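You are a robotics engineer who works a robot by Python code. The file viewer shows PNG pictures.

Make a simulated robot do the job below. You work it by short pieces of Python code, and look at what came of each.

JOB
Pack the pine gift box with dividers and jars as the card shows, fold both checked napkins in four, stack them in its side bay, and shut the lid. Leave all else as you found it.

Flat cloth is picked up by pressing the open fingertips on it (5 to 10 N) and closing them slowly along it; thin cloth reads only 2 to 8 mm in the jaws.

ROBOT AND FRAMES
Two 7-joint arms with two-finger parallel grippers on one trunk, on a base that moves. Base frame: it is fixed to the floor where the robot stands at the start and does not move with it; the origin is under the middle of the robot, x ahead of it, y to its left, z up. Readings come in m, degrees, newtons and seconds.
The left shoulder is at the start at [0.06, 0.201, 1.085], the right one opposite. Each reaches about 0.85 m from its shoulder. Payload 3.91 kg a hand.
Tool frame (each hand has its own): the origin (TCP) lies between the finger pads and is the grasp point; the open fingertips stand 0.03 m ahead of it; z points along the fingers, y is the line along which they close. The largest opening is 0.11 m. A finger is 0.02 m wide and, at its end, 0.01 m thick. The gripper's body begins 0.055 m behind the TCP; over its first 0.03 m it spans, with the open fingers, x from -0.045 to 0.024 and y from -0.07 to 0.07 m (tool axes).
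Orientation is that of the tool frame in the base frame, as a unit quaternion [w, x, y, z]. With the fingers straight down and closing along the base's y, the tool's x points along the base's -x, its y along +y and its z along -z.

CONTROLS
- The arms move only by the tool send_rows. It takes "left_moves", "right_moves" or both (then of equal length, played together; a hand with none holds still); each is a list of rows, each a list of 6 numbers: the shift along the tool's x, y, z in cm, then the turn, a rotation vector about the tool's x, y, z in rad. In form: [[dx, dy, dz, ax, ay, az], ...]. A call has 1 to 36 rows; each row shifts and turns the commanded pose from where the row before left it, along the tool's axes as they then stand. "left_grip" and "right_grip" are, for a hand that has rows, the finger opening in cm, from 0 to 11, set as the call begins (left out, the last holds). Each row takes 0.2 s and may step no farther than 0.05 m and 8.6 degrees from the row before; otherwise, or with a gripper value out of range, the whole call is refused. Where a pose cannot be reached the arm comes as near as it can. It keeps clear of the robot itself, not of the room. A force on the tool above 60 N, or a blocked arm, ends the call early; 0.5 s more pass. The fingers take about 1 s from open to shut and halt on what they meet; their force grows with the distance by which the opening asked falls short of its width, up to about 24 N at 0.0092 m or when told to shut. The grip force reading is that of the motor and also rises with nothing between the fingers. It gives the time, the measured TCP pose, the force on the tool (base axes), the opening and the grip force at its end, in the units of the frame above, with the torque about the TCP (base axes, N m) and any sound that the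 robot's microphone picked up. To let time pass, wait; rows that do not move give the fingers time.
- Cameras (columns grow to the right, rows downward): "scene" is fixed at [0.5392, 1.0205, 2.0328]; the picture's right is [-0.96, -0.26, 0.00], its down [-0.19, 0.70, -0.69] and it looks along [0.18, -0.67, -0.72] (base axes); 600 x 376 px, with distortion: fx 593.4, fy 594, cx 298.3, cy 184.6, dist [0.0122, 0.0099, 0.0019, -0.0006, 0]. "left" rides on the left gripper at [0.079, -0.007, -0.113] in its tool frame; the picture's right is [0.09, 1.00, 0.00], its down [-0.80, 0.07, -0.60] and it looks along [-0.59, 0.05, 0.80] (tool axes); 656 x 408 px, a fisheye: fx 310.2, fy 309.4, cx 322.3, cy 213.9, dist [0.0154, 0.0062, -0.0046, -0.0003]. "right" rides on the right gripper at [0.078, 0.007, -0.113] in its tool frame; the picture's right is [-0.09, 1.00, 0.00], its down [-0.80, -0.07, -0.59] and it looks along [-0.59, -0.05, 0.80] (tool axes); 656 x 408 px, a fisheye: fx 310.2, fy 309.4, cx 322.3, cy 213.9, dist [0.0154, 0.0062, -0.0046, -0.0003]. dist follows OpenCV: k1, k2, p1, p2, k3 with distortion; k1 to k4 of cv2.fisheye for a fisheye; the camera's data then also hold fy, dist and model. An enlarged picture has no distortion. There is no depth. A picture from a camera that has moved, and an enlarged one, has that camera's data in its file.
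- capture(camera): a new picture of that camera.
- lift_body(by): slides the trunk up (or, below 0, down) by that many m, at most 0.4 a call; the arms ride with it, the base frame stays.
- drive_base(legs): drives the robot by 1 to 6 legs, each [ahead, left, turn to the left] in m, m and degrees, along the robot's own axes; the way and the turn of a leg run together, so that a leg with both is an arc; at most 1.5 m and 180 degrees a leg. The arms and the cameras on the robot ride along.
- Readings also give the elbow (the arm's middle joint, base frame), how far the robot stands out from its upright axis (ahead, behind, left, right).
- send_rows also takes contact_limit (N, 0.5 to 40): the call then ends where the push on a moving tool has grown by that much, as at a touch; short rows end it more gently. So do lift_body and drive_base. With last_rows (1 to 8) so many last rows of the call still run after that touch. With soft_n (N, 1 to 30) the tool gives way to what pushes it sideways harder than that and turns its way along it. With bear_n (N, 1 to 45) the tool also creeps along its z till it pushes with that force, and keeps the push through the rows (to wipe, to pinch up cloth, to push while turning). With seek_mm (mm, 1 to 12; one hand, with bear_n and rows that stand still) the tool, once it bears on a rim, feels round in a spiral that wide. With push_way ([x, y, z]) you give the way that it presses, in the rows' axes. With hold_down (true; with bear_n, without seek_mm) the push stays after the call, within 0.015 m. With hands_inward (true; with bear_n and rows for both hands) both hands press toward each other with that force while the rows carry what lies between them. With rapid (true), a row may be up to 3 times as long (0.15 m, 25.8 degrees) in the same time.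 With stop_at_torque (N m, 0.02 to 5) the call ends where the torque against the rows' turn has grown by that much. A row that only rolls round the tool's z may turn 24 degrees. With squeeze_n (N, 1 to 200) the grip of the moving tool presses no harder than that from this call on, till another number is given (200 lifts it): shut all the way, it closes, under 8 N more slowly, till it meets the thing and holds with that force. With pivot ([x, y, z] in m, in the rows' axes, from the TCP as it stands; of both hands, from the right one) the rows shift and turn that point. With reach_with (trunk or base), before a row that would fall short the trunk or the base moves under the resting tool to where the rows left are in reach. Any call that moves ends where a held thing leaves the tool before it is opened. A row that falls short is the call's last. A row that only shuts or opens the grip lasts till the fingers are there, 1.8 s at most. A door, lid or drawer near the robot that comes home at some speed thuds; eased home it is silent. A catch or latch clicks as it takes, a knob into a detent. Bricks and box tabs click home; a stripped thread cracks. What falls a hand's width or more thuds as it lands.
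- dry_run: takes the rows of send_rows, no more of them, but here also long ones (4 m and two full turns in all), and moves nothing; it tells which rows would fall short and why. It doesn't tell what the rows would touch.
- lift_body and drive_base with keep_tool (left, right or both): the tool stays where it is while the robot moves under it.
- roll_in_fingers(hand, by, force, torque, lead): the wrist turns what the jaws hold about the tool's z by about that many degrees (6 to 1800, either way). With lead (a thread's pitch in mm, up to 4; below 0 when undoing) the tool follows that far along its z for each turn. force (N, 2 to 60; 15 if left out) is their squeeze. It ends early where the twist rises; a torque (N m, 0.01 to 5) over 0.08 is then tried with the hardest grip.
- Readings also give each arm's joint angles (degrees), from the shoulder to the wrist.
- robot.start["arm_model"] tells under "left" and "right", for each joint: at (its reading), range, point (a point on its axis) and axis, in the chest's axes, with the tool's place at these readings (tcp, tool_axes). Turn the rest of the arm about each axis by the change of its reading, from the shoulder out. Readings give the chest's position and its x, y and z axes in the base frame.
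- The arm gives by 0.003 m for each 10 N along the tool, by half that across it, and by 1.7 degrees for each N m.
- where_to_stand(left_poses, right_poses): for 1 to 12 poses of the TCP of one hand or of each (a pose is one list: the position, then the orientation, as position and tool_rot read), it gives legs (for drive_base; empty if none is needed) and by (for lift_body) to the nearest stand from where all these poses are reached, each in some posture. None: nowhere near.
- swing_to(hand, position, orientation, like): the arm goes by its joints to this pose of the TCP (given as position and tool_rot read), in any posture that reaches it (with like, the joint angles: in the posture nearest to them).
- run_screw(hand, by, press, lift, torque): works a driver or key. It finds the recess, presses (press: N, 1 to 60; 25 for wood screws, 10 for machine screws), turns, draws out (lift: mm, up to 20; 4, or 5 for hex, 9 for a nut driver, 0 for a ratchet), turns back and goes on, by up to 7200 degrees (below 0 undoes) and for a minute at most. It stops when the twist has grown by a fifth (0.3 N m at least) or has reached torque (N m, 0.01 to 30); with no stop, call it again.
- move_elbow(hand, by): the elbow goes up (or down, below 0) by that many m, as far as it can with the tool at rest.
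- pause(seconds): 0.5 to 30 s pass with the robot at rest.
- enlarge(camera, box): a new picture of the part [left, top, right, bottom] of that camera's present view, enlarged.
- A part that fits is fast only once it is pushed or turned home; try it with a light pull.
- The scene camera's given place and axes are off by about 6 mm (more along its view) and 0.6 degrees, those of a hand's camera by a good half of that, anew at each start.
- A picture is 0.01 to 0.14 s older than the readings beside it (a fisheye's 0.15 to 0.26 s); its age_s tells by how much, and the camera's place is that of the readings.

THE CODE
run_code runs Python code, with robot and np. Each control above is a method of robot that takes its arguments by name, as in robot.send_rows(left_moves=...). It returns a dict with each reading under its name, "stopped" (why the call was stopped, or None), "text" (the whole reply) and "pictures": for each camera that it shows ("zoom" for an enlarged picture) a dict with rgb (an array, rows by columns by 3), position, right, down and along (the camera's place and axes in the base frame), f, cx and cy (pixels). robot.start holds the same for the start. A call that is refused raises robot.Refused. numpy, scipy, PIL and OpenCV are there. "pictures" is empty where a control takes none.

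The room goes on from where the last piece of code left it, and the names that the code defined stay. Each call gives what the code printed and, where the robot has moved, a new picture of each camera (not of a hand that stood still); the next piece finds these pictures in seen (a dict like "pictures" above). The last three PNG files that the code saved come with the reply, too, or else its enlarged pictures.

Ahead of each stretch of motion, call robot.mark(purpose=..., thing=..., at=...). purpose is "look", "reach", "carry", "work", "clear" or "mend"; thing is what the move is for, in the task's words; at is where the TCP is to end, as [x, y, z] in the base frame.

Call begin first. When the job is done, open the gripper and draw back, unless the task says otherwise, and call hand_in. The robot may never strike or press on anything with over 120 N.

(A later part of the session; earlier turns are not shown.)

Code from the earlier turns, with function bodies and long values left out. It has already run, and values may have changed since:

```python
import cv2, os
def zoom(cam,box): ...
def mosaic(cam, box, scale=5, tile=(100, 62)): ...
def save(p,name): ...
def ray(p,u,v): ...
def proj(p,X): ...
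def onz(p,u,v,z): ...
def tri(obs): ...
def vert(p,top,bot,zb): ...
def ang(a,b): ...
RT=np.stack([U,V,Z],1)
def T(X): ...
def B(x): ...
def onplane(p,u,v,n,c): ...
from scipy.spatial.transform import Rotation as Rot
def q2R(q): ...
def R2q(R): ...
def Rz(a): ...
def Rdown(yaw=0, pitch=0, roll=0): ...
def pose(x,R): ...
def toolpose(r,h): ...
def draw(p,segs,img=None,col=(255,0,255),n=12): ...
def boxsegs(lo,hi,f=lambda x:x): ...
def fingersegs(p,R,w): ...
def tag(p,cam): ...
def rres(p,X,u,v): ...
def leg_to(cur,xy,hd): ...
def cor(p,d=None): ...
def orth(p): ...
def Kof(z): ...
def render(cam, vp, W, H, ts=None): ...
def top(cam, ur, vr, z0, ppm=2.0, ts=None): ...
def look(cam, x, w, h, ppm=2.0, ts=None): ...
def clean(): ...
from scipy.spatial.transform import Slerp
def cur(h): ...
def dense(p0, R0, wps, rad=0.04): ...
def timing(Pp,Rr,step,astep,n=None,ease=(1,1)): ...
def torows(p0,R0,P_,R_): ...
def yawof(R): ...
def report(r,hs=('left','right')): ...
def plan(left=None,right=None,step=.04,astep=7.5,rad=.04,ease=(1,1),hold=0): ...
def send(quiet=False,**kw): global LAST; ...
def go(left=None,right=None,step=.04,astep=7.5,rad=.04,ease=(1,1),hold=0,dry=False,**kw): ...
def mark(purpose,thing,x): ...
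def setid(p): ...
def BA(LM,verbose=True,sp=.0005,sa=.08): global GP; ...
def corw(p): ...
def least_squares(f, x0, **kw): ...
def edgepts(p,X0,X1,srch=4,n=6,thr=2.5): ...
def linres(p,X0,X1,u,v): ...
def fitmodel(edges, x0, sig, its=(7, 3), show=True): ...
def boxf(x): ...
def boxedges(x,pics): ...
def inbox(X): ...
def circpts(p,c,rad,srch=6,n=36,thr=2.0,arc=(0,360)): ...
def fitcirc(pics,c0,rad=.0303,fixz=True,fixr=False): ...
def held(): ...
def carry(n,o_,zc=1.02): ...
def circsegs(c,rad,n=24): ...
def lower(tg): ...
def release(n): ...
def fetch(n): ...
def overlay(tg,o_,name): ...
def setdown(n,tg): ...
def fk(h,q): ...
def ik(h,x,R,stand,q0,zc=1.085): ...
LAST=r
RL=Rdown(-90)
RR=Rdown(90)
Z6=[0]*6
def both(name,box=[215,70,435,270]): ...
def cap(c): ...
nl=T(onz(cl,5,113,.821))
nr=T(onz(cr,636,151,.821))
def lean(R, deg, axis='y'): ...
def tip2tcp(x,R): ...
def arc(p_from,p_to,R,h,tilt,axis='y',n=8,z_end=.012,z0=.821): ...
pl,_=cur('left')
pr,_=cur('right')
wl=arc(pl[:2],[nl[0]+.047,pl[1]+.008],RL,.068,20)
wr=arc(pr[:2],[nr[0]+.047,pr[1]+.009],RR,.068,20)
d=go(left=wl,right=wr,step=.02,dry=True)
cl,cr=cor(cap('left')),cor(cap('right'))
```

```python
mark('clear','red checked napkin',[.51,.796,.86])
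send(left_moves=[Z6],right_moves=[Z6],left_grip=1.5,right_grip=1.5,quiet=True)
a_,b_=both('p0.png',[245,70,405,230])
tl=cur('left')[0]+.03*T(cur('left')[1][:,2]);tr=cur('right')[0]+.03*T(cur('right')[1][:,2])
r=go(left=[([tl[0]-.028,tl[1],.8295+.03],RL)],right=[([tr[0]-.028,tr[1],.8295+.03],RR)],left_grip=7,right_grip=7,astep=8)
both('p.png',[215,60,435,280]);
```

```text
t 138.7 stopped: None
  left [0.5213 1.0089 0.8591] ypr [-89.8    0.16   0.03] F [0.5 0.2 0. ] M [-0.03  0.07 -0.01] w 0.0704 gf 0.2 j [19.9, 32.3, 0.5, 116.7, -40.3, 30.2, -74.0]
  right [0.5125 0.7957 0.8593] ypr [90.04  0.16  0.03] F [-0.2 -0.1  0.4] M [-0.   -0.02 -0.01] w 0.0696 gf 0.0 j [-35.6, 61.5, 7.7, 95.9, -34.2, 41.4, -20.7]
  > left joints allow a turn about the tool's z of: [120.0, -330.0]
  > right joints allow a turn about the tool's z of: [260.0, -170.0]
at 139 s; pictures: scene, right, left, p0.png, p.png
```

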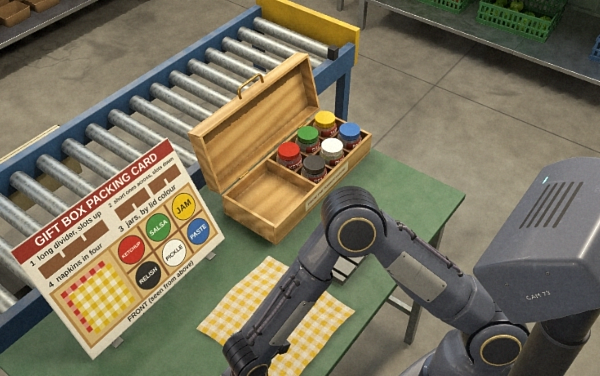

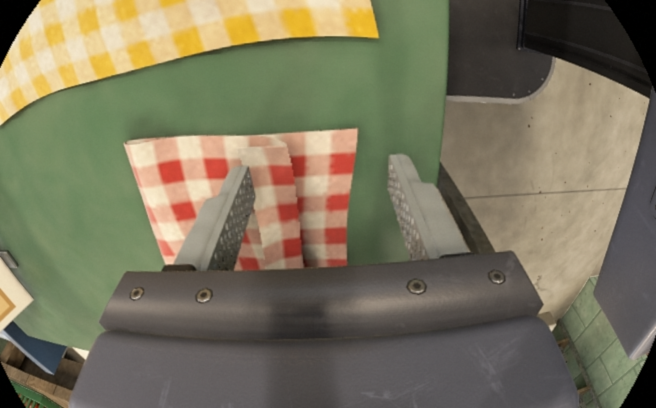

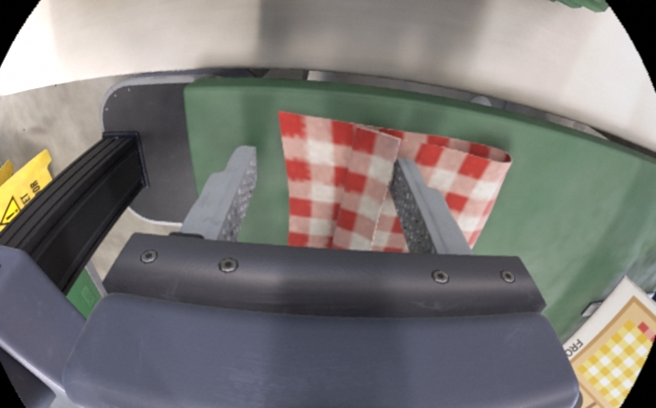

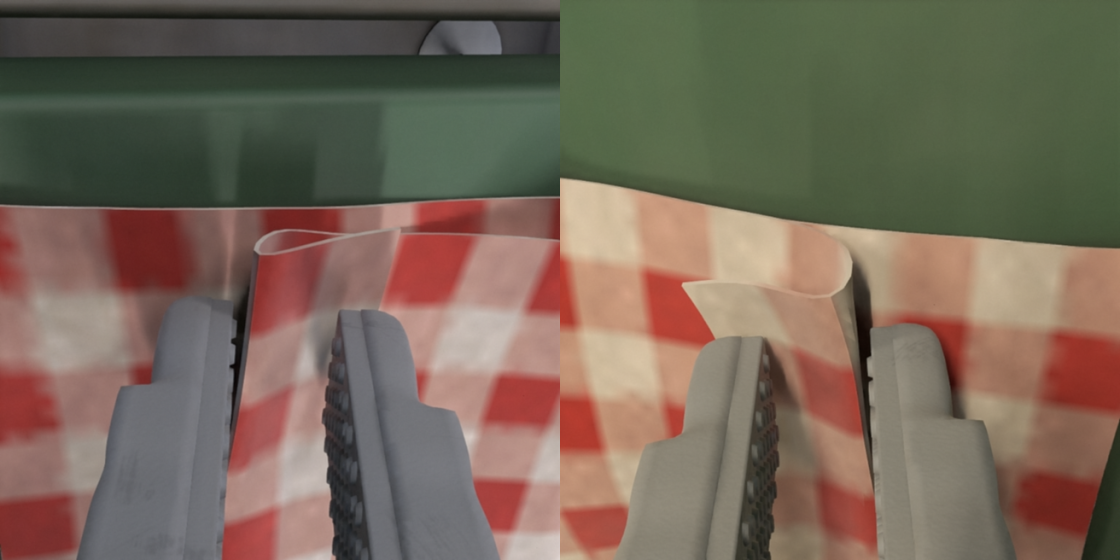

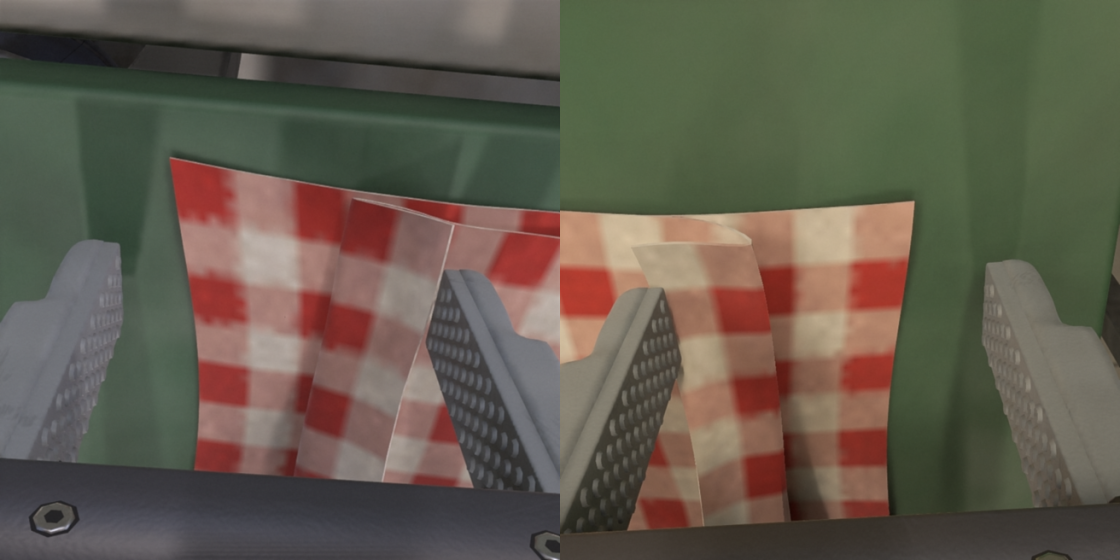

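```python
K1=top('left',[.46,.66],[.92,1.06],.825,3.2);K2=top('right',[.46,.66],[.74,.88],.825,3.2)
def grid(p,z,ur,vr,st=.02,img=None):
    img=p['rgb'].copy() if img is None else img;c=cor(p);H,W=img.shape[:2]
    for u in np.arange(np.ceil(ur[0]/st)*st,ur[1],st):
        y=int(round(proj(c,B([u,vr[1]-.005,z]))[0,1]));cv2.line(img,(0,y),(10,y),(255,255,0),1);cv2.putText(img,'%.2f'%u,(12,y+4),0,.38,(255,255,0),1,cv2.LINE_AA)
    for v in np.arange(np.ceil(vr[0]/st)*st,vr[1],st):
        x=int(round(proj(c,B([ur[1]-.005,v,z]))[0,0]));cv2.line(img,(x,0),(x,10),(255,255,0),1);cv2.putText(img,'%.2f'%v,(x-14,22),0,.38,(255,255,0),1,cv2.LINE_AA)
    return img
save(np.hstack([grid(K1,.825,[.46,.66],[.92,1.06]),grid(K2,.825,[.46,.66],[.74,.88])]),'k.png')
```

```text
at 139 s; pictures: k.png
```

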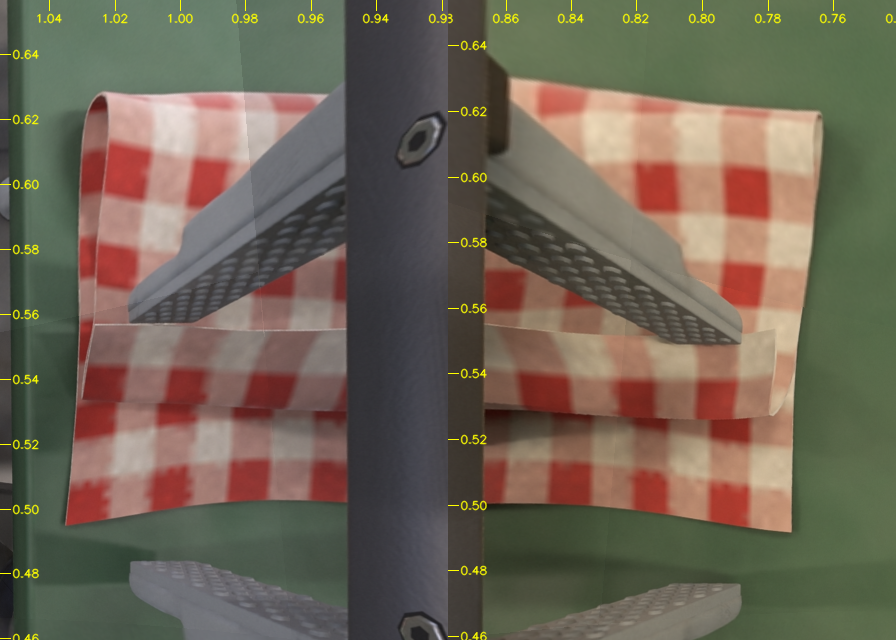

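```python
mark('mend','red checked napkin',[.455,.796,.855])
pl,_=cur('left');pr,_=cur('right')
mv=plan(left=[([.550-.035,pl[1]-.003,pl[2]],RL,.002),([.550-.035,pl[1]-.003,.8575],RL)],right=[([.5455-.035,pr[1]+.002,pr[2]],RR,.002),([.5455-.035,pr[1]+.002,.8575],RR)],step=.005)
send(**mv,quiet=True)
r=send(left_moves=[Z6]*4,right_moves=[Z6]*4,bear_n=1.5)
print(r['left_mean force'],r['right_mean force'])
both('p.png',[215,60,435,280]);
```

```text
t 140.9 stopped: None
  left [0.5156 1.0071 0.8559] ypr [-90.12   0.03  -0.16] F [ 0.3 -0.1  0.2] M [0.01 0.04 0.  ] w 0.0704 gf 0.1 j [19.3, 32.4, -0.3, 117.8, -41.3, 29.3, -73.1]
  right [0.5105 0.7985 0.8555] ypr [90.04  0.16  0.03] F [-0.1 -0.2  0.4] M [ 0.02 -0.02 -0.01] w 0.0696 gf 0.1 j [-36.0, 62.1, 7.5, 95.8, -34.3, 41.0, -20.2]
  > left joints allow a turn about the tool's z of: [120.0, -330.0]
  > right joints allow a turn about the tool's z of: [260.0, -170.0]
[0.24, 0.01, 0.02] [-0.16, 0.0, 0.24]
at 141 s; pictures: scene, right, left, p.png
```

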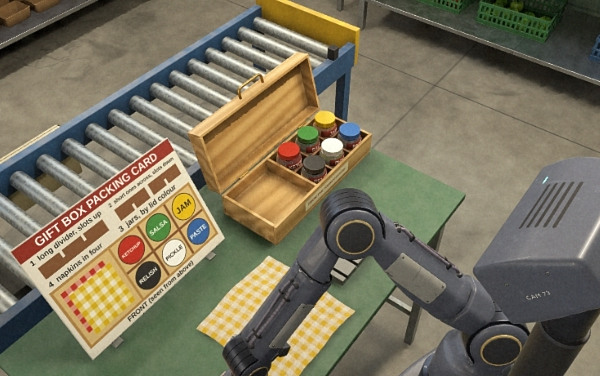

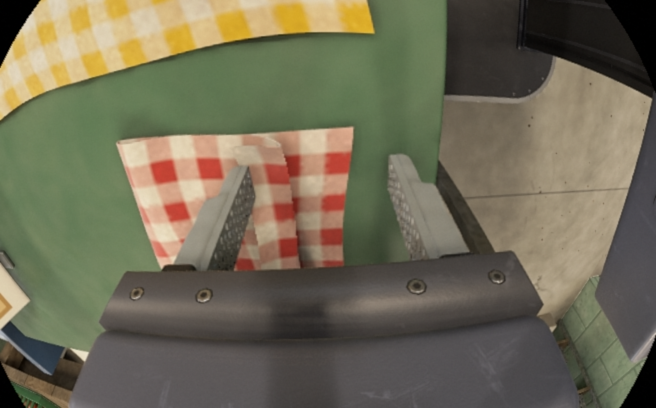

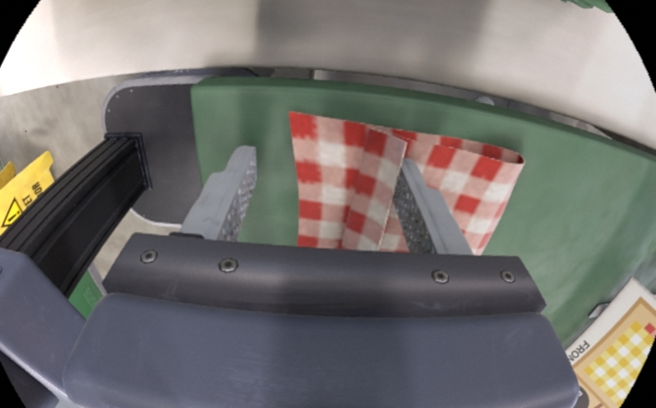

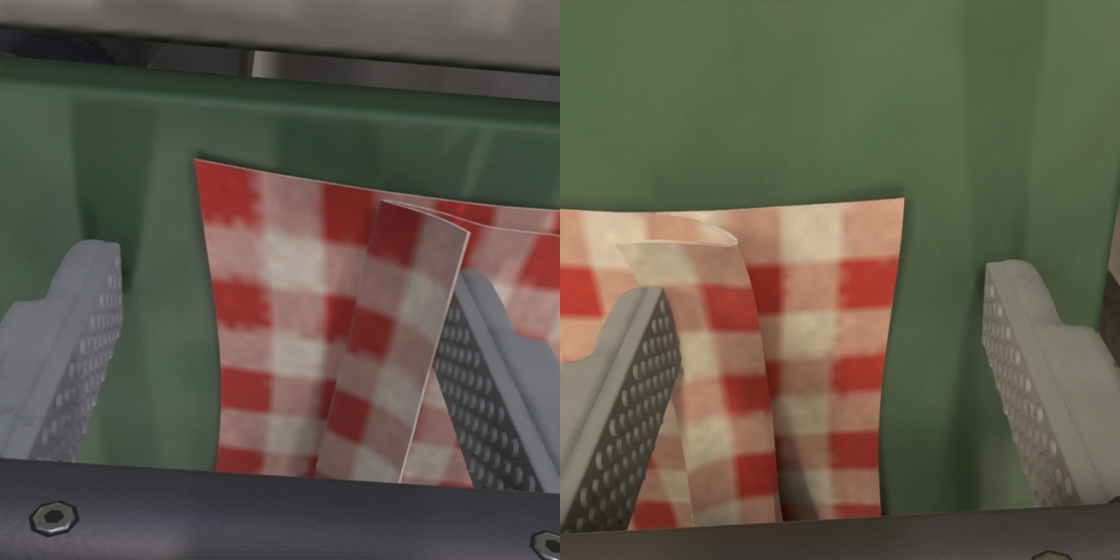

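```python
pl,_=cur('left');pr,_=cur('right')
go(right=[([pr[0]+.006,pr[1],.8585],RR,.002),([pr[0]+.014,pr[1],.8572],RR)],step=.008,quiet=True)
r=go(left=[([.527-.035,pl[1],.8570],RL)],right=[([.525-.035,pr[1],.8570],RR)],step=.008)
both('p.png',[215,60,435,280]);
```

```text
t 143.5 stopped: None
  left [0.492  1.0064 0.8567] ypr [-90.12   0.03  -0.16] F [ 0.1 -0.3  0. ] M [0.04 0.03 0.  ] w 0.0704 gf 0.2 j [19.2, 30.3, -2.0, 122.4, -43.2, 26.5, -71.7]
  right [0.4901 0.7989 0.8571] ypr [90.04  0.16  0.03] F [-0.2  0.   0.3] M [-0.01 -0.03  0.  ] w 0.0696 gf 0.2 j [-38.1, 61.0, 7.3, 99.0, -34.3, 39.3, -17.6]
  > left joints allow a turn about the tool's z of: [120.0, -340.0]
  > right joints allow a turn about the tool's z of: [260.0, -180.0]
at 143 s; pictures: scene, right, left, p.png
```

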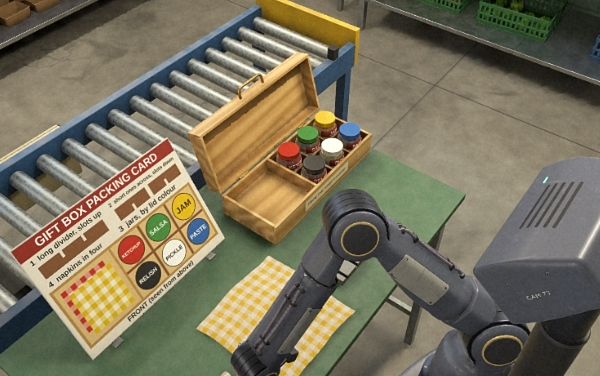

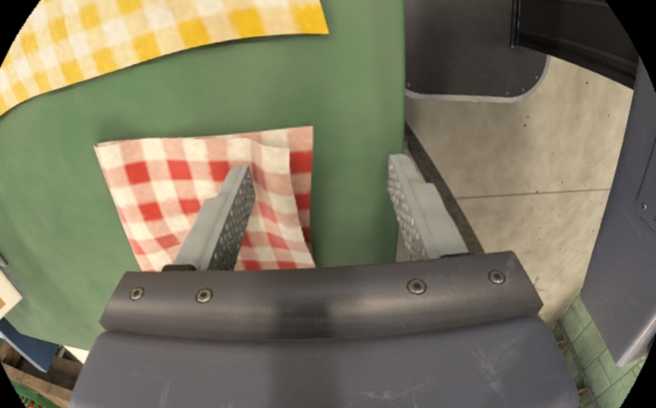

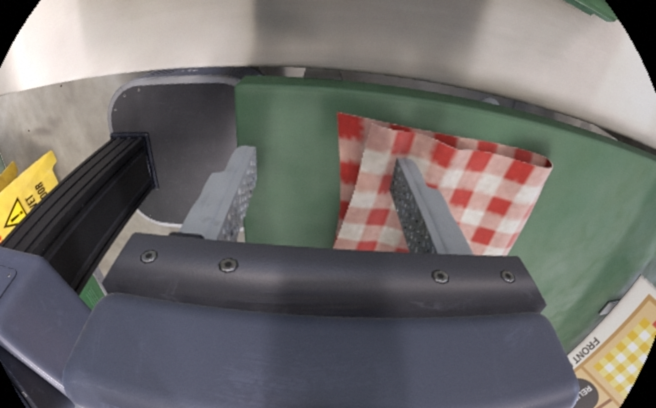

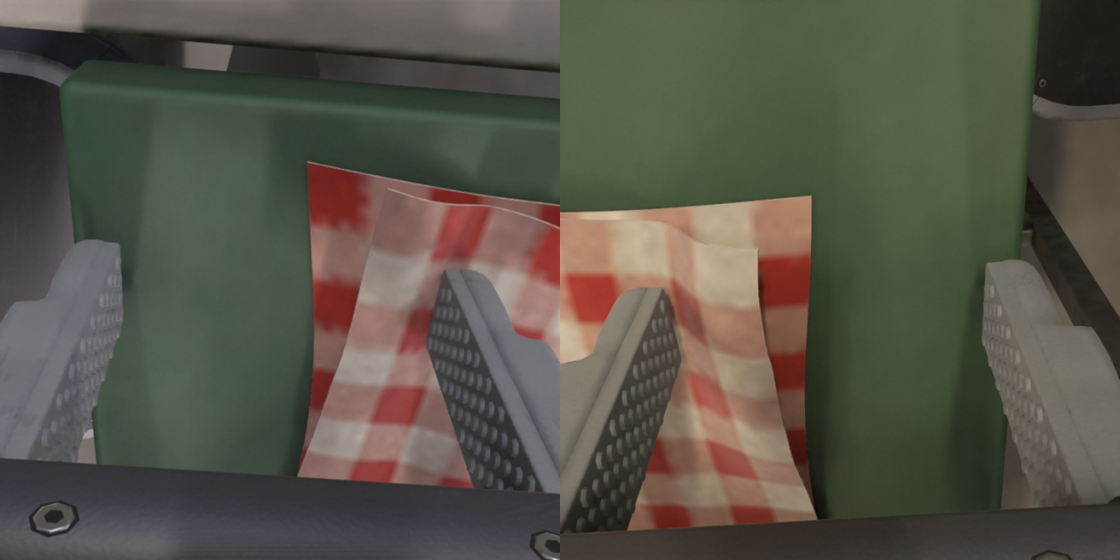

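```python
pl,_=cur('left');pr,_=cur('right')
mark('reach','yellow checked napkin',[.721,.494,.851])
r=go(left=[(pl+[-.002,0,.025],RL,.015),([.545,.94,.985],RL)],right=[(pr+[-.002,0,.025],RR,.015),([.545,.73,.985],RR)],step=.035)
K3=top('left',[.45,.68],[.74,1.07],.825,2.0);K4=top('right',[.45,.68],[.74,1.07],.825,2.0)
save(np.hstack([grid(K3,.825,[.45,.68],[.74,1.07]),grid(K4,.825,[.45,.68],[.74,1.07])]),'k.png')
```

```text
t 146.0 stopped: None
  left [0.5445 0.9395 0.9849] ypr [-89.55  -0.28   0.19] F [ 0.1  0.3 -0.2] M [-0.04  0.02  0.  ] w 0.0704 gf 0.0 j [8.3, 19.4, 9.1, 112.4, -30.1, 52.3, -69.7]
  right [0.5445 0.7299 0.9851] ypr [89.63  0.1  -0.06] F [-0.2  0.1  0.2] M [-0.03 -0.01 -0.01] w 0.0696 gf 0.0 j [-28.0, 42.6, 12.2, 96.8, -28.6, 57.6, -33.0]
  > left joints allow a turn about the tool's z of: [110.0, -320.0]
  > right joints allow a turn about the tool's z of: [270.0, -160.0]
at 146 s; pictures: scene, right, left, k.png
```

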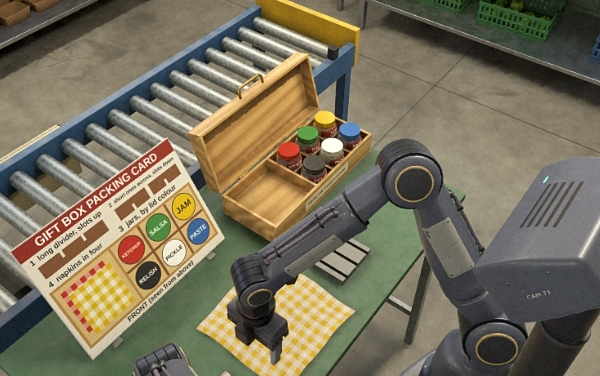

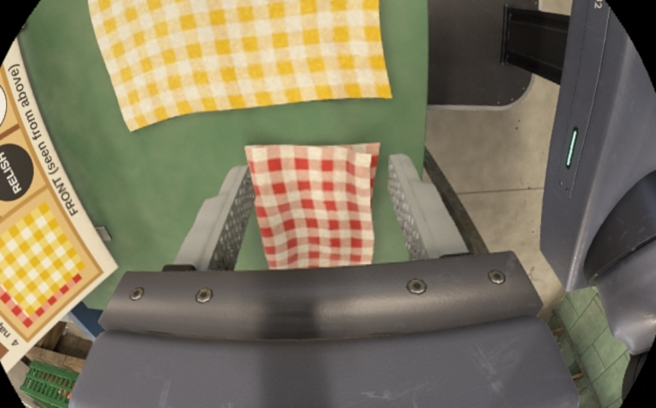

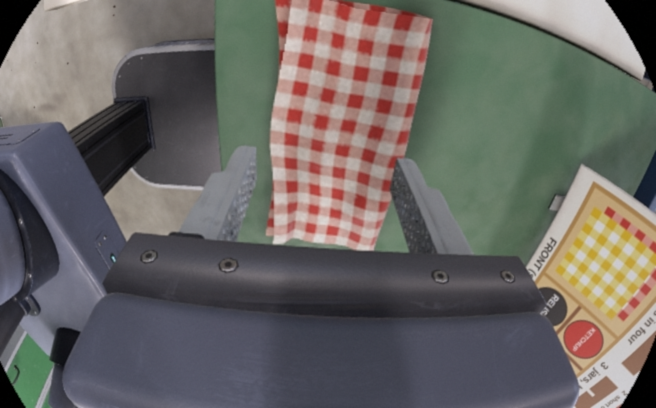

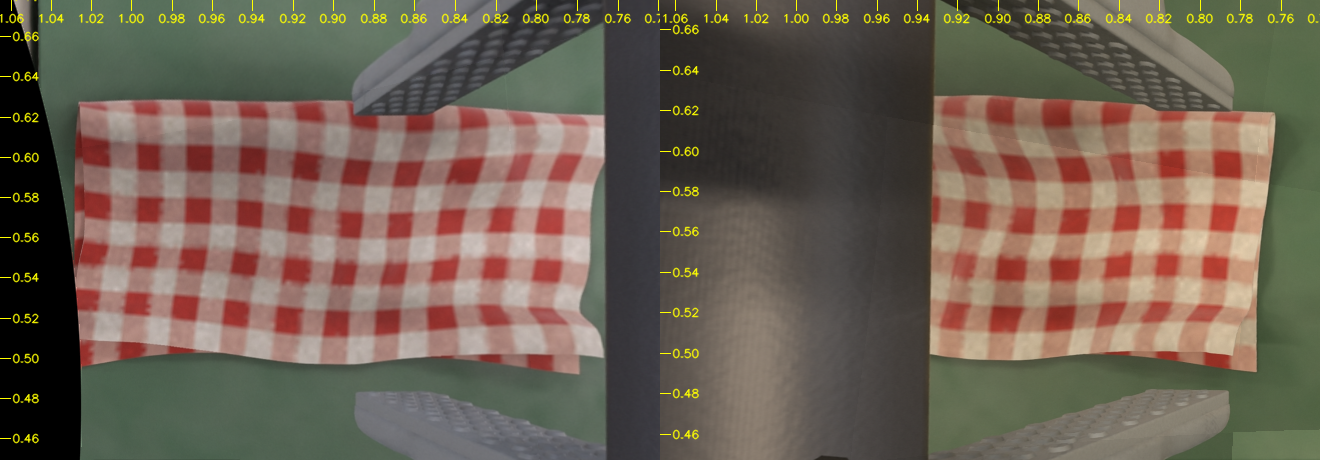

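```python
wl=[([.70,.735,.92],RL,.05),([.720,.703,.860],RL)]
wr=[([.70,.525,.92],RR,.05),([.721,.494,.860],RR)]
d=go(left=wl+arc([.72,.703],[.545,.703],RL,.068,15),right=wr+arc([.721,.494],[.547,.494],RR,.068,15),dry=True)
if 'every row' in d['text']:
    r=go(left=wl,right=wr,left_grip=4,right_grip=4)
    K1=top('left',[.67,.78],[.65,.76],.822,4);K2=top('right',[.67,.78],[.44,.55],.822,4)
    save(np.hstack([grid(K1,.822,[.67,.78],[.65,.76]),grid(K2,.822,[.67,.78],[.44,.55])]),'k.png')
```

```text
{'left_moves': 16, 'right_moves': 16} every row is in reach
t 149.2 stopped: None
  left [0.7188 0.7026 0.8606] ypr [-89.96   0.19  -0.13] F [ 0.  -0.3  0.1] M [0.06 0.   0.  ] w 0.0405 gf 0.2 j [-13.5, 69.0, 9.5, 63.1, -32.8, 59.2, -52.5]
  right [0.7216 0.4938 0.8609] ypr [90.04  0.09 -0.06] F [-0.2 -0.1  0.1] M [-0.01 -0.01 -0.01] w 0.0405 gf 0.1 j [4.5, 57.5, 7.1, 72.9, -32.7, 53.9, -70.5]
  > left joints allow a turn about the tool's z of: [130.0, -260.0]
  > right joints allow a turn about the tool's z of: [290.0, -110.0]
at 149 s; pictures: scene, right, left, k.png
```

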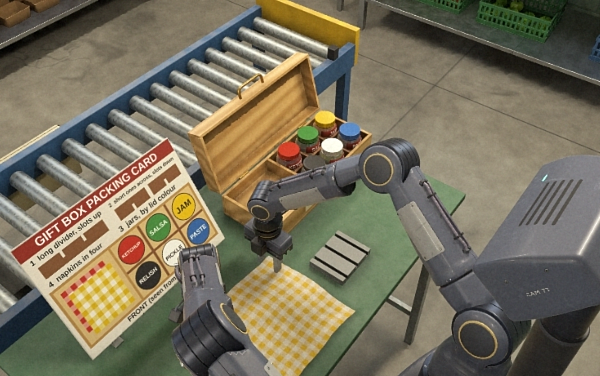

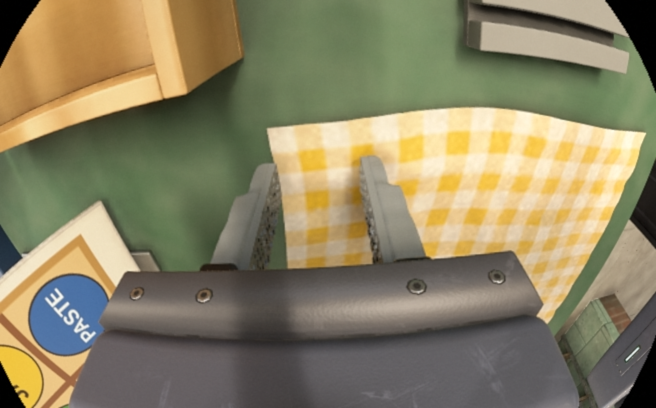

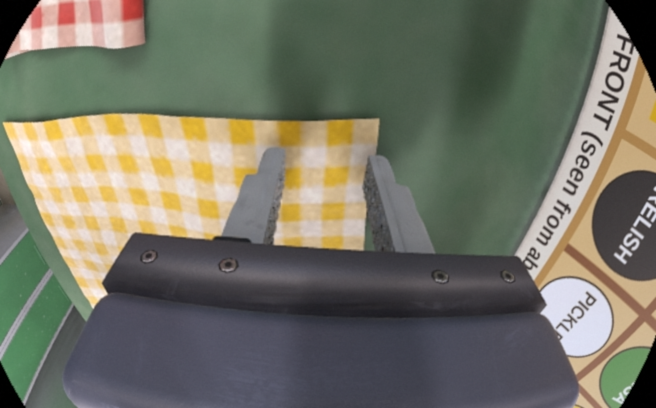

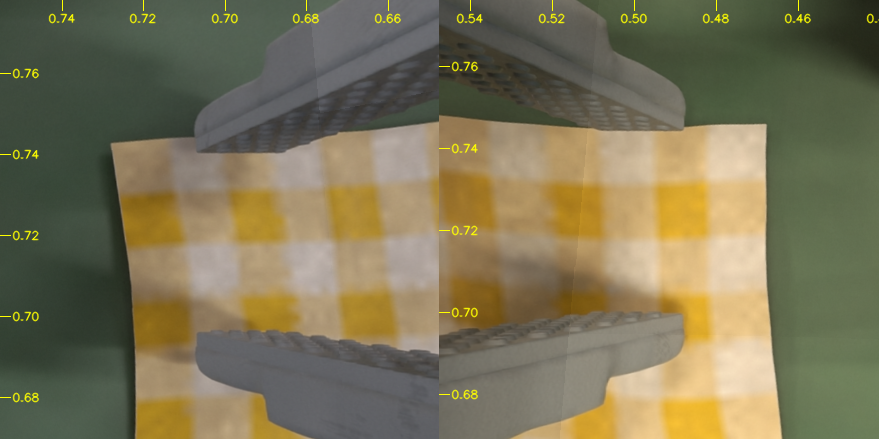

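```python
mark('work','yellow checked napkin',[.72,.494,.851])
r=send(left_moves=[[0,0,.45,0,0,0],[0,0,.3,0,0,0]]+[Z6]*5,right_moves=[[0,.2,.45,0,0,0],[0,0,.3,0,0,0]]+[Z6]*5,bear_n=7)
if min(r['left_ft_force'][2],r['right_ft_force'][2])>3:
    r=send(left_moves=[Z6]*6,right_moves=[Z6]*6,bear_n=7,left_grip=0,right_grip=0,squeeze_n=20)
both('p.png',[245,70,405,230]);
```

```text
t 151.0 stopped: None
  left [0.7188 0.7023 0.8511] ypr [-89.96   0.19  -0.13] F [-0.9 -0.2  4.8] M [0.02 0.03 0.02] w 0.0405 gf 0.0 j [-13.3, 70.2, 9.3, 62.6, -33.0, 58.4, -52.5]
  right [0.7202 0.4949 0.8511] ypr [90.04 -0.06 -0.09] F [-0.6 -0.   7.1] M [ 0.   -0.01 -0.01] w 0.0399 gf 0.1 j [4.5, 58.7, 6.7, 72.8, -33.1, 53.0, -70.2]
  > left joints allow a turn about the tool's z of: [130.0, -260.0]
  > right joints allow a turn about the tool's z of: [290.0, -110.0]
t 153.8 stopped: None
  left [0.7191 0.7022 0.8511] ypr [-90.38   0.13   0.19] F [ 0.7 -0.1  6.4] M [ 0.02 -0.    0.  ] w 0.002 gf 22.0 j [-13.4, 70.0, 9.2, 62.9, -33.2, 58.0, -52.6]
  right [0.7202 0.4949 0.8512] ypr [90.45 -0.03 -0.25] F [-0.6 -0.   6.7] M [-0.01 -0.   -0.01] w 0.002 gf 24.5 j [4.6, 58.5, 6.7, 73.2, -33.2, 52.6, -70.3]
  > left joints allow a turn about the tool's z of: [130.0, -260.0]
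  > right joints allow a turn about the tool's z of: [290.0, -110.0]
at 154 s; pictures: scene, right, left, p.png
```

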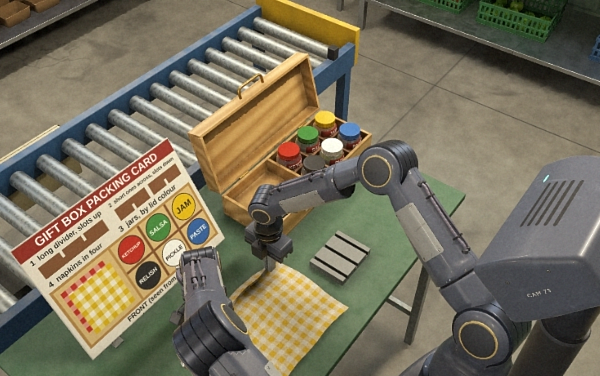

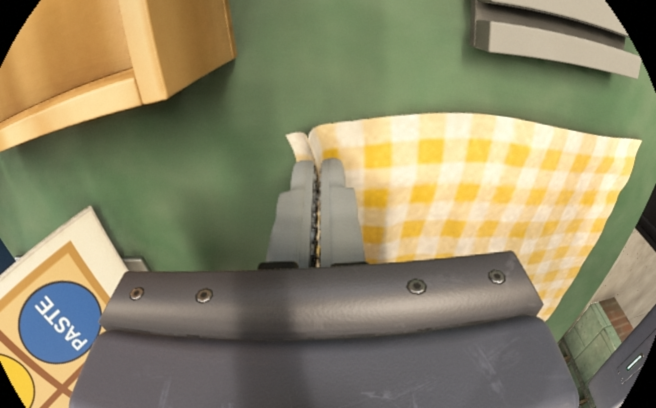

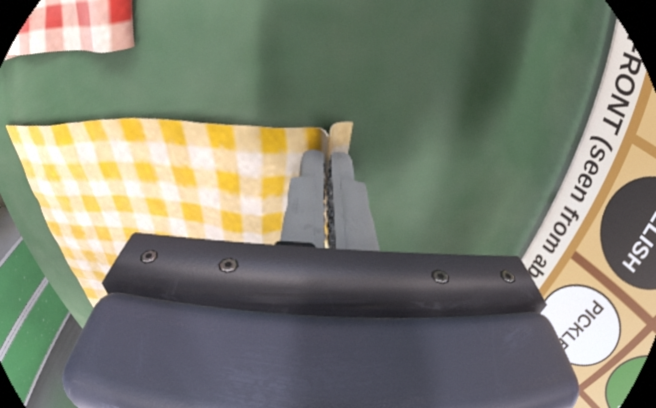

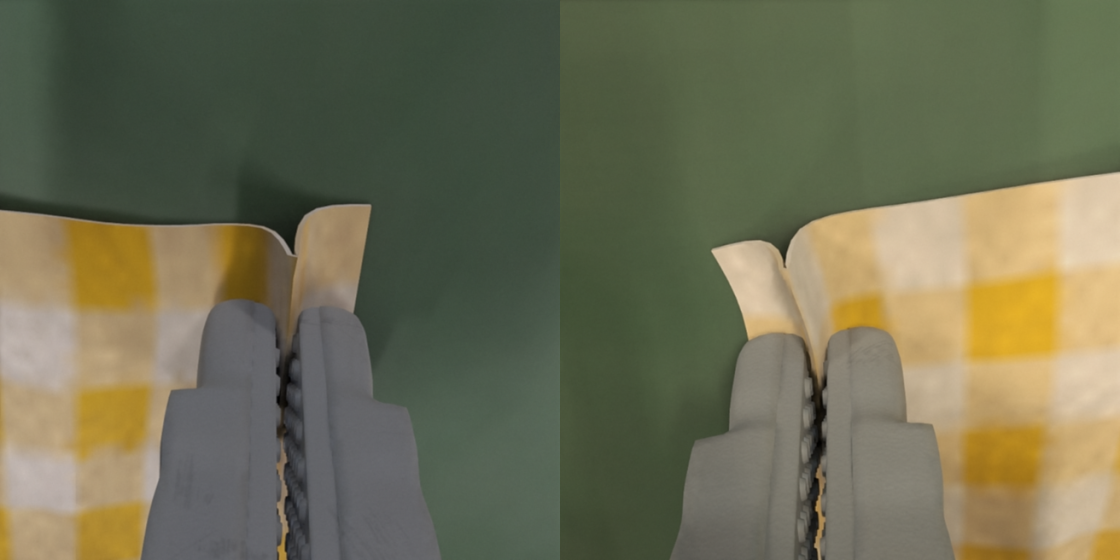

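```python
cl,cr=cor(cap('left')),cor(cap('right'))
nl=T(onz(cl,6,125,.821));nr=T(onz(cr,641,140,.821));print(nl,nr)
pl,_=cur('left');pr,_=cur('right')
wl=arc(pl[:2],[nl[0]+.043,pl[1]+.002],RL,.068,18,z_end=.011);wr=arc(pr[:2],[nr[0]+.043,pr[1]+.001],RR,.068,18,z_end=.011)
mark('work','yellow checked napkin',wr[-1][0])
r=go(left=wl,right=wr,step=.02)
def pair(ur,vl,vr_,z=.825,ppm=3,name='k.png'):
    a=top('left',ur,vl,z,ppm);b=top('right',ur,vr_,z,ppm)
    ia,ib=grid(a,z,ur,vl),grid(b,z,ur,vr_);n=min(len(ia),len(ib))
    save(np.hstack([ia[:n],ib[:n]]),name);return a,b
pair([.47,.66],[.62,.75],[.44,.57]);
```

```text
[0.4993 0.7297 0.821 ] [0.4994 0.4703 0.821 ]
t 157.1 stopped: None
  left [0.5322 0.7043 0.8583] ypr [-89.8   -0.13  17.62] F [ 0.2 -0.7  0. ] M [ 0.01  0.06 -0.02] w 0.002 gf 22.1 j [-48.3, 53.7, -19.4, 118.3, -58.7, 12.9, 1.9]
  right [0.5325 0.4969 0.8579] ypr [ 89.87   0.12 -17.71] F [-0.3  0.5  0.5] M [ 0.01  0.   -0.01] w 0.002 gf 24.4 j [-35.5, 46.9, -43.5, 130.1, -61.2, -10.3, -24.1]
  > left joints allow a turn about the tool's z of: [190.0, -290.0]
  > right joints allow a turn about the tool's z of: [350.0, -70.0]
at 157 s; pictures: scene, right, left, k.png
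```

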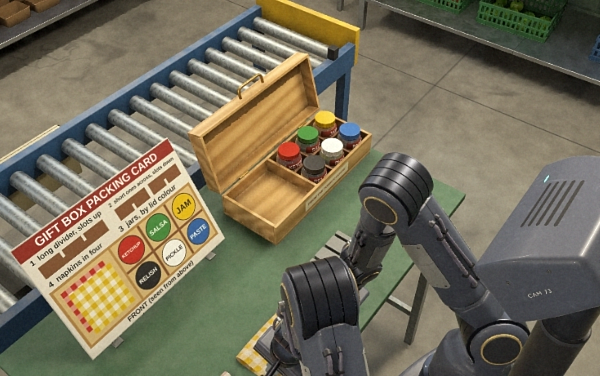

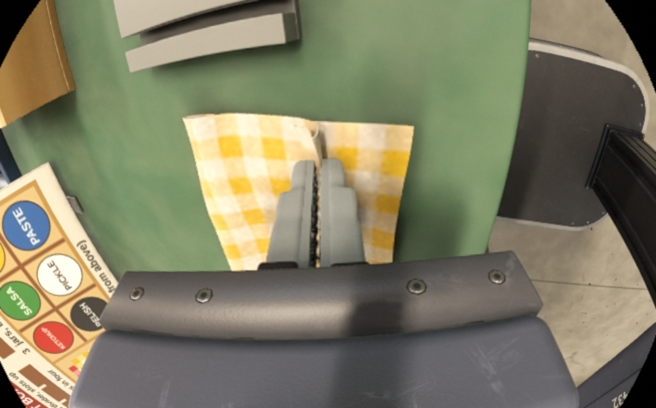

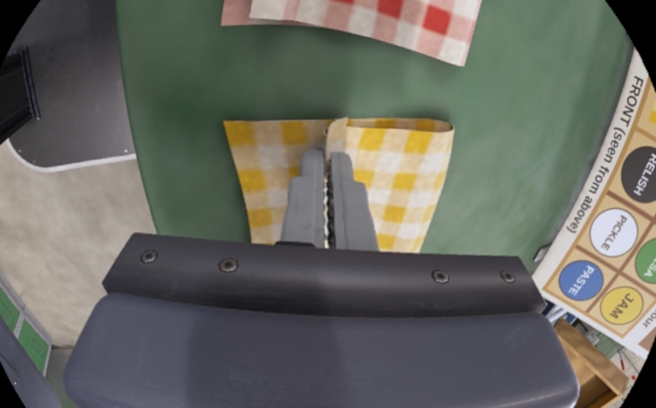

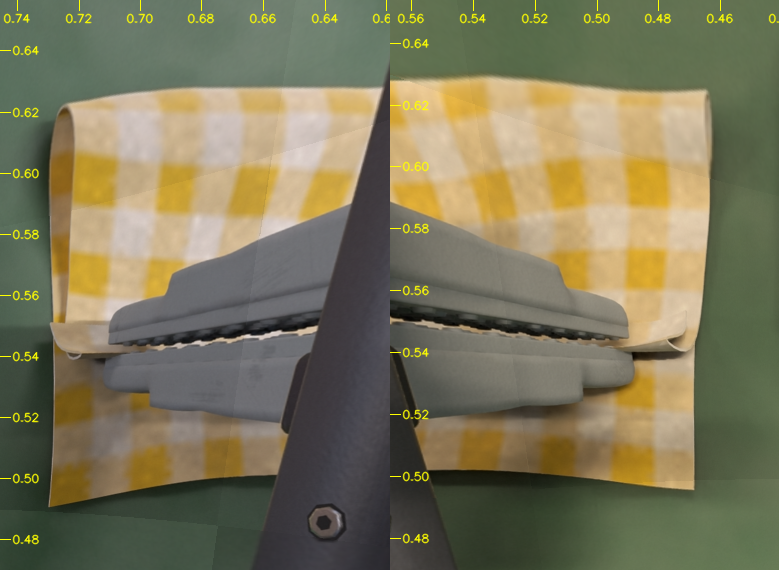

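```python
tl=cur('left')[0]+.03*T(cur('left')[1][:,2]);tr=cur('right')[0]+.03*T(cur('right')[1][:,2])
mark('work','yellow checked napkin',[tr[0]-.057,tr[1],.857])
send(left_moves=[Z6],right_moves=[Z6],left_grip=1.5,right_grip=1.5,quiet=True)
go(left=[([tl[0]-.014,tl[1],.8595],RL)],right=[([tr[0]-.014,tr[1],.8595],RR)],left_grip=7,right_grip=7,astep=8,quiet=True)
pair([.47,.62],[.62,.75],[.44,.57],name='k0.png');
r=go(left=[([tl[0]-.020,tl[1],.857],RL,.003),([tl[0]-.057,tl[1],.857],RL)],right=[([tr[0]-.020,tr[1],.857],RR,.003),([tr[0]-.057,tr[1],.857],RR)],step=.009)
pair([.47,.62],[.62,.75],[.44,.57]);
```

```text
t 162.0 stopped: None
  left [0.4843 0.7042 0.8567] ypr [-90.38   0.06   0.1 ] F [ 0.3  0.1 -0.2] M [-0.01  0.04  0.01] w 0.0703 gf 0.0 j [-27.4, 50.6, 4.0, 116.2, -42.9, 30.7, -19.5]
  right [0.484  0.4969 0.8565] ypr [89.88  0.06  0.09] F [-0.1 -0.2  0.1] M [ 0.02 -0.01 -0.01] w 0.0704 gf 0.0 j [1.1, 35.9, 0.4, 127.6, -52.9, 25.8, -41.0]
  > left joints allow a turn about the tool's z of: [170.0, -280.0]
  > right joints allow a turn about the tool's z of: [320.0, -150.0]
at 162 s; pictures: scene, right, left, k0.png, k.png
```

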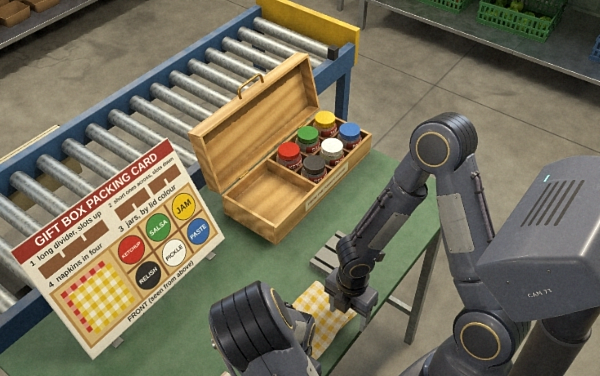

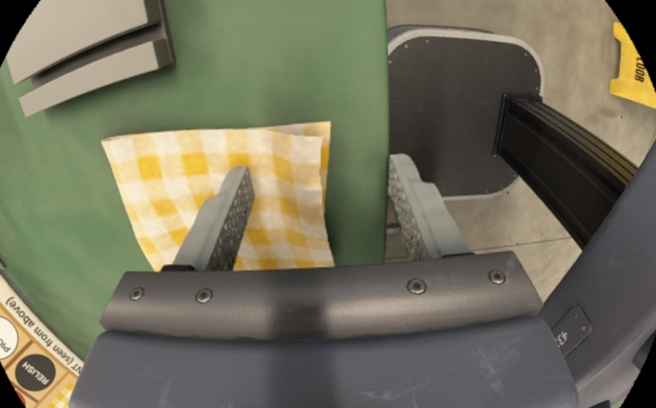

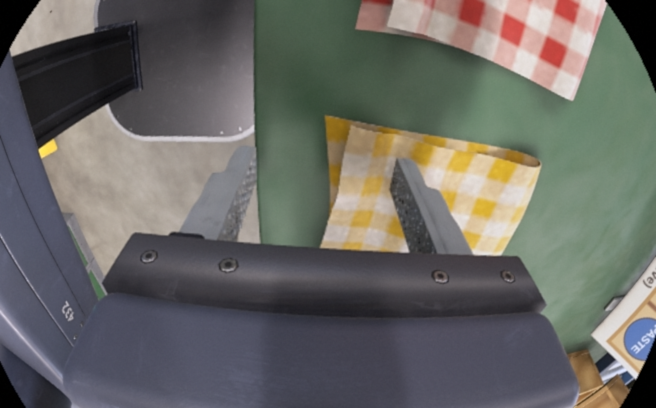

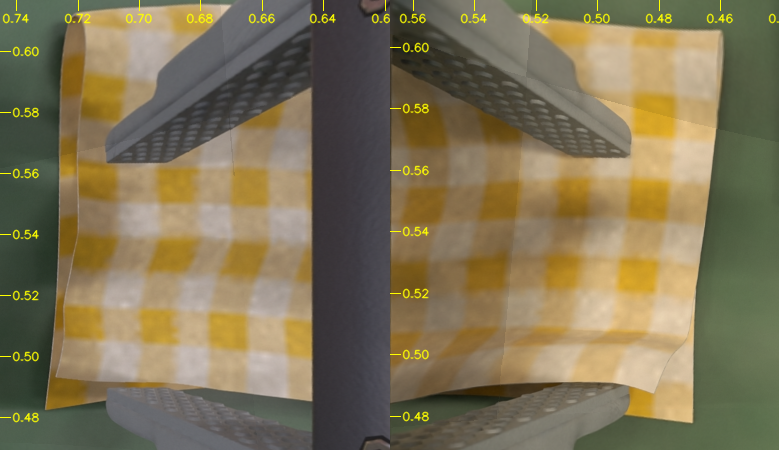

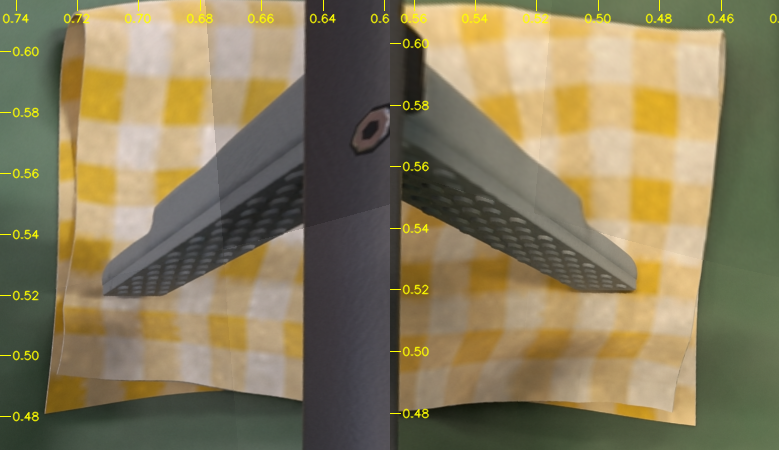

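```python
TILT=6
def duo(c,phi,z,s=.096,tilt=TILT,ln=0,dz=(0,0)):
    # c: middle between the two fingertip pairs; phi: turn of the pair from side by side (left at +v); ln: lean about the line between them
    Rp=Rz(phi)@Rot.from_euler('y',-ln,degrees=True).as_matrix();out=[]
    for k,(sg,yw) in enumerate(((1,-90),(-1,90))):
        R=RT@Rp@RT.T@Rdown(yw,tilt)
        tip=np.array([c[0],c[1],z+dz[k]])+Rp@[0,sg*s/2,0]
        out.append((tip2tcp(tip,R),R))
    return out
def duopath(L,rad=.03):
    W=[duo(*a) if not isinstance(a,dict) else duo(**a) for a in L]
    return dict(left=[(w[0][0],w[0][1],rad) for w in W],right=[(w[1][0],w[1][1],rad) for w in W])
pl,_=cur('left');pr,_=cur('right')
pth=duopath([((.486,.602),0,.86,.205,0),((.52,.68),20,.905,.18,2),((.55,.79),50,.915,.15,4),((.563,.88),80,.89,.115,6),((.563,.899),90,.845,.096,6)])
d=go(**pth,dry=True,astep=8.2)
print([ (np.round(w[0],3),yawof(w[1])) for w in (pth['left'][-1],pth['right'][-1])])
p2=duopath([((.486,.602),0,.86,.205,0),((.52,.68),20,.905,.18,2),((.55,.79),50,.915,.15,4),((.563,.88),80,.89,.115,6),((.563,.899),90,.823,.096,6),((.563,.899),90,.97,.096,6),((.60,.80),45,1.0,.096,6),((.66,.70),0,1.02,.096,6)])
d=go(**p2,dry=True,astep=8.5,step=.048)
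```

```text
{'left_moves': 15, 'right_moves': 15} every row is in reach
[(array([0.512, 0.899, 0.875]), array([ 0.,  6., -0.])), (array([0.614, 0.899, 0.875]), array([180.,   6.,   0.]))]
{'left_moves': 27, 'right_moves': 27} every row is in reach
at 162 s; pictures: scene
```

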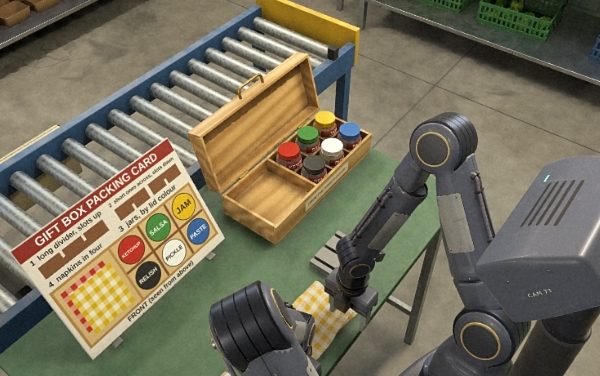

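```python
from scipy.interpolate import PchipInterpolator
def duorows(keys,step=.04,astep=8,ease=(1,1),fade=.35):
    # keys: rows of (u,v,phi,z,s,tilt,lean); the first is the present state; mismatch to the measured poses fades out
    K=np.array(keys,float)
    dd=np.sqrt((np.diff(K[:,[0,1,3]],axis=0)**2).sum(1)+(np.diff(K[:,2])*.002)**2+(np.diff(K[:,6])*.002)**2+np.diff(K[:,4])**2)
    t=np.concatenate([[0],np.cumsum(dd)]);t/=t[-1];F=PchipInterpolator(t,K)
    S=np.linspace(0,1,300);PP=[[],[]];RS=[[],[]]
    w0=duo(K[0,:2],K[0,2],K[0,3],K[0,4],K[0,5],K[0,6]);c0=[cur('left'),cur('right')]
    for s_ in S:
        k=F(s_);w=duo(k[:2],k[2],k[3],k[4],k[5],k[6]);a=max(0,1-s_/fade)
        for i in (0,1):
            PP[i].append(w[i][0]+a*(c0[i][0]-w0[i][0]))
            RS[i].append(w[i][1]@Rot.from_rotvec(a*Rot.from_matrix(w0[i][1].T@c0[i][1]).as_rotvec()).as_matrix())
    PP=[np.array(p) for p in PP];RS=[Rot.from_matrix(np.array(r_)) for r_ in RS]
    c=np.max([np.maximum(np.linalg.norm(np.diff(PP[i],axis=0),axis=1)/step,(RS[i][:-1].inv()*RS[i][1:]).magnitude()/np.radians(astep)) for i in (0,1)],axis=0)
    c=np.concatenate([[0],np.cumsum(c+1e-9)])
    def wts(n):
        w=np.ones(n)
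        if n>=3:
            if ease[0]: w[0]=.45
            if ease[1]: w[-1]=.35
        if n>=6:
            if ease[0]: w[1]=.85
            if ease[1]: w[-2]=.7
        return w
    n=1
    while wts(n).sum()<c[-1]: n+=1
    w=wts(n);idx=np.clip(np.interp(np.cumsum(w)/w.sum()*c[-1],c,np.arange(300)),0,299)
    mv={}
    for i,h in enumerate(('left','right')):
        P_=np.stack([np.interp(idx,np.arange(300),PP[i][:,k]) for k in range(3)],1)
        mv[h+'_moves']=torows(*c0[i],P_,Slerp(np.arange(300),RS[i])(idx).as_matrix())
    return mv
def dry(mv):
    d=robot.dry_run(**mv);print(len(list(mv.values())[0]),d['text'][:500]);return 'every row' in d['text']
k0=[(.484,.6005,0,.8266,.2073,0,0),(.486,.605,0,.86,.205,0,0),(.52,.68,20,.905,.18,2,0),(.55,.79,50,.915,.15,4,0)]
for s_,tl_ in [(.03,0),(.08,0),(.096,0),(.096,3),(.096,6)]:
    print(s_,tl_,end=' ');dry(duorows(k0+[(.563,.88,80,.89,.115,6,0),(.563,.899,90,.845,s_,tl_,0)]))
```

```text
0.03 0 16 left hand would fall short: row 15, 16 (row 15: the arm would meet the other arm; short by 0.013 m and 2.0 degrees; another posture of the arm reaches the last pose; with reach_with the robot looks for a place from which the rows are in reach)
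right hand would fall short: row 15, 16 (row 15: the arm would meet the other arm; short by 0.009 m and 1.0 degrees; the last pose is in reach with the trunk moved by -0.15 m; with reach_with the robot looks for a place from which the rows are in reach)
0.08 0 15 left hand would fall short: row 15 (row 15: the arm would meet the other arm; short by 0.005 m and 1.0 degrees; another posture of the arm reaches the last pose; with reach_with the robot looks for a place from which the rows are in reach)
0.096 0 15 every row is in reach
0.096 3 15 every row is in reach
0.096 6 15 every row is in reach
at 162 s; pictures: scene
```

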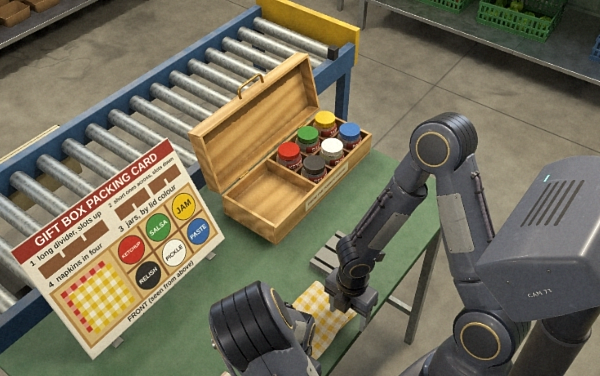

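```python
mv=duorows(k0+[(.563,.88,80,.89,.115,4,0),(.563,.899,90,.84,.096,4,0)])
if dry(mv):
    mark('reach','red checked napkin',[.613,.899,.853])
    r=send(**mv,left_grip=4.2,right_grip=4.2)
    a=top('left',[.46,.60],[.74,1.06],.825,2.6);b=top('right',[.53,.67],[.74,1.06],.825,2.6)
    ia,ib=grid(a,.825,[.46,.60],[.74,1.06]),grid(b,.825,[.53,.67],[.74,1.06]);save(np.vstack([ib,ia]),'k.png')
```

```text
15 every row is in reach
t 166.2 stopped: None
  left [0.5118 0.9007 0.869 ] ypr [-0.01  4.07  0.08] F [ 0.4 -0.1  0.1] M [0.   0.05 0.  ] w 0.0421 gf 0.1 j [-15.7, 35.5, -20.4, 125.6, -28.5, 18.0, 25.9]
  right [0.6124 0.8992 0.8715] ypr [180.     4.11  -0.14] F [-0.3 -0.1  0. ] M [ 0.   -0.03  0.  ] w 0.0421 gf 0.0 j [-29.3, 84.1, 30.4, 49.8, -45.9, 73.2, -118.4]
  > left joints allow a turn about the tool's z of: [160.0, -150.0]
  > right joints allow a turn about the tool's z of: [150.0, -60.0]
at 166 s; pictures: scene, right, left, k.png
```

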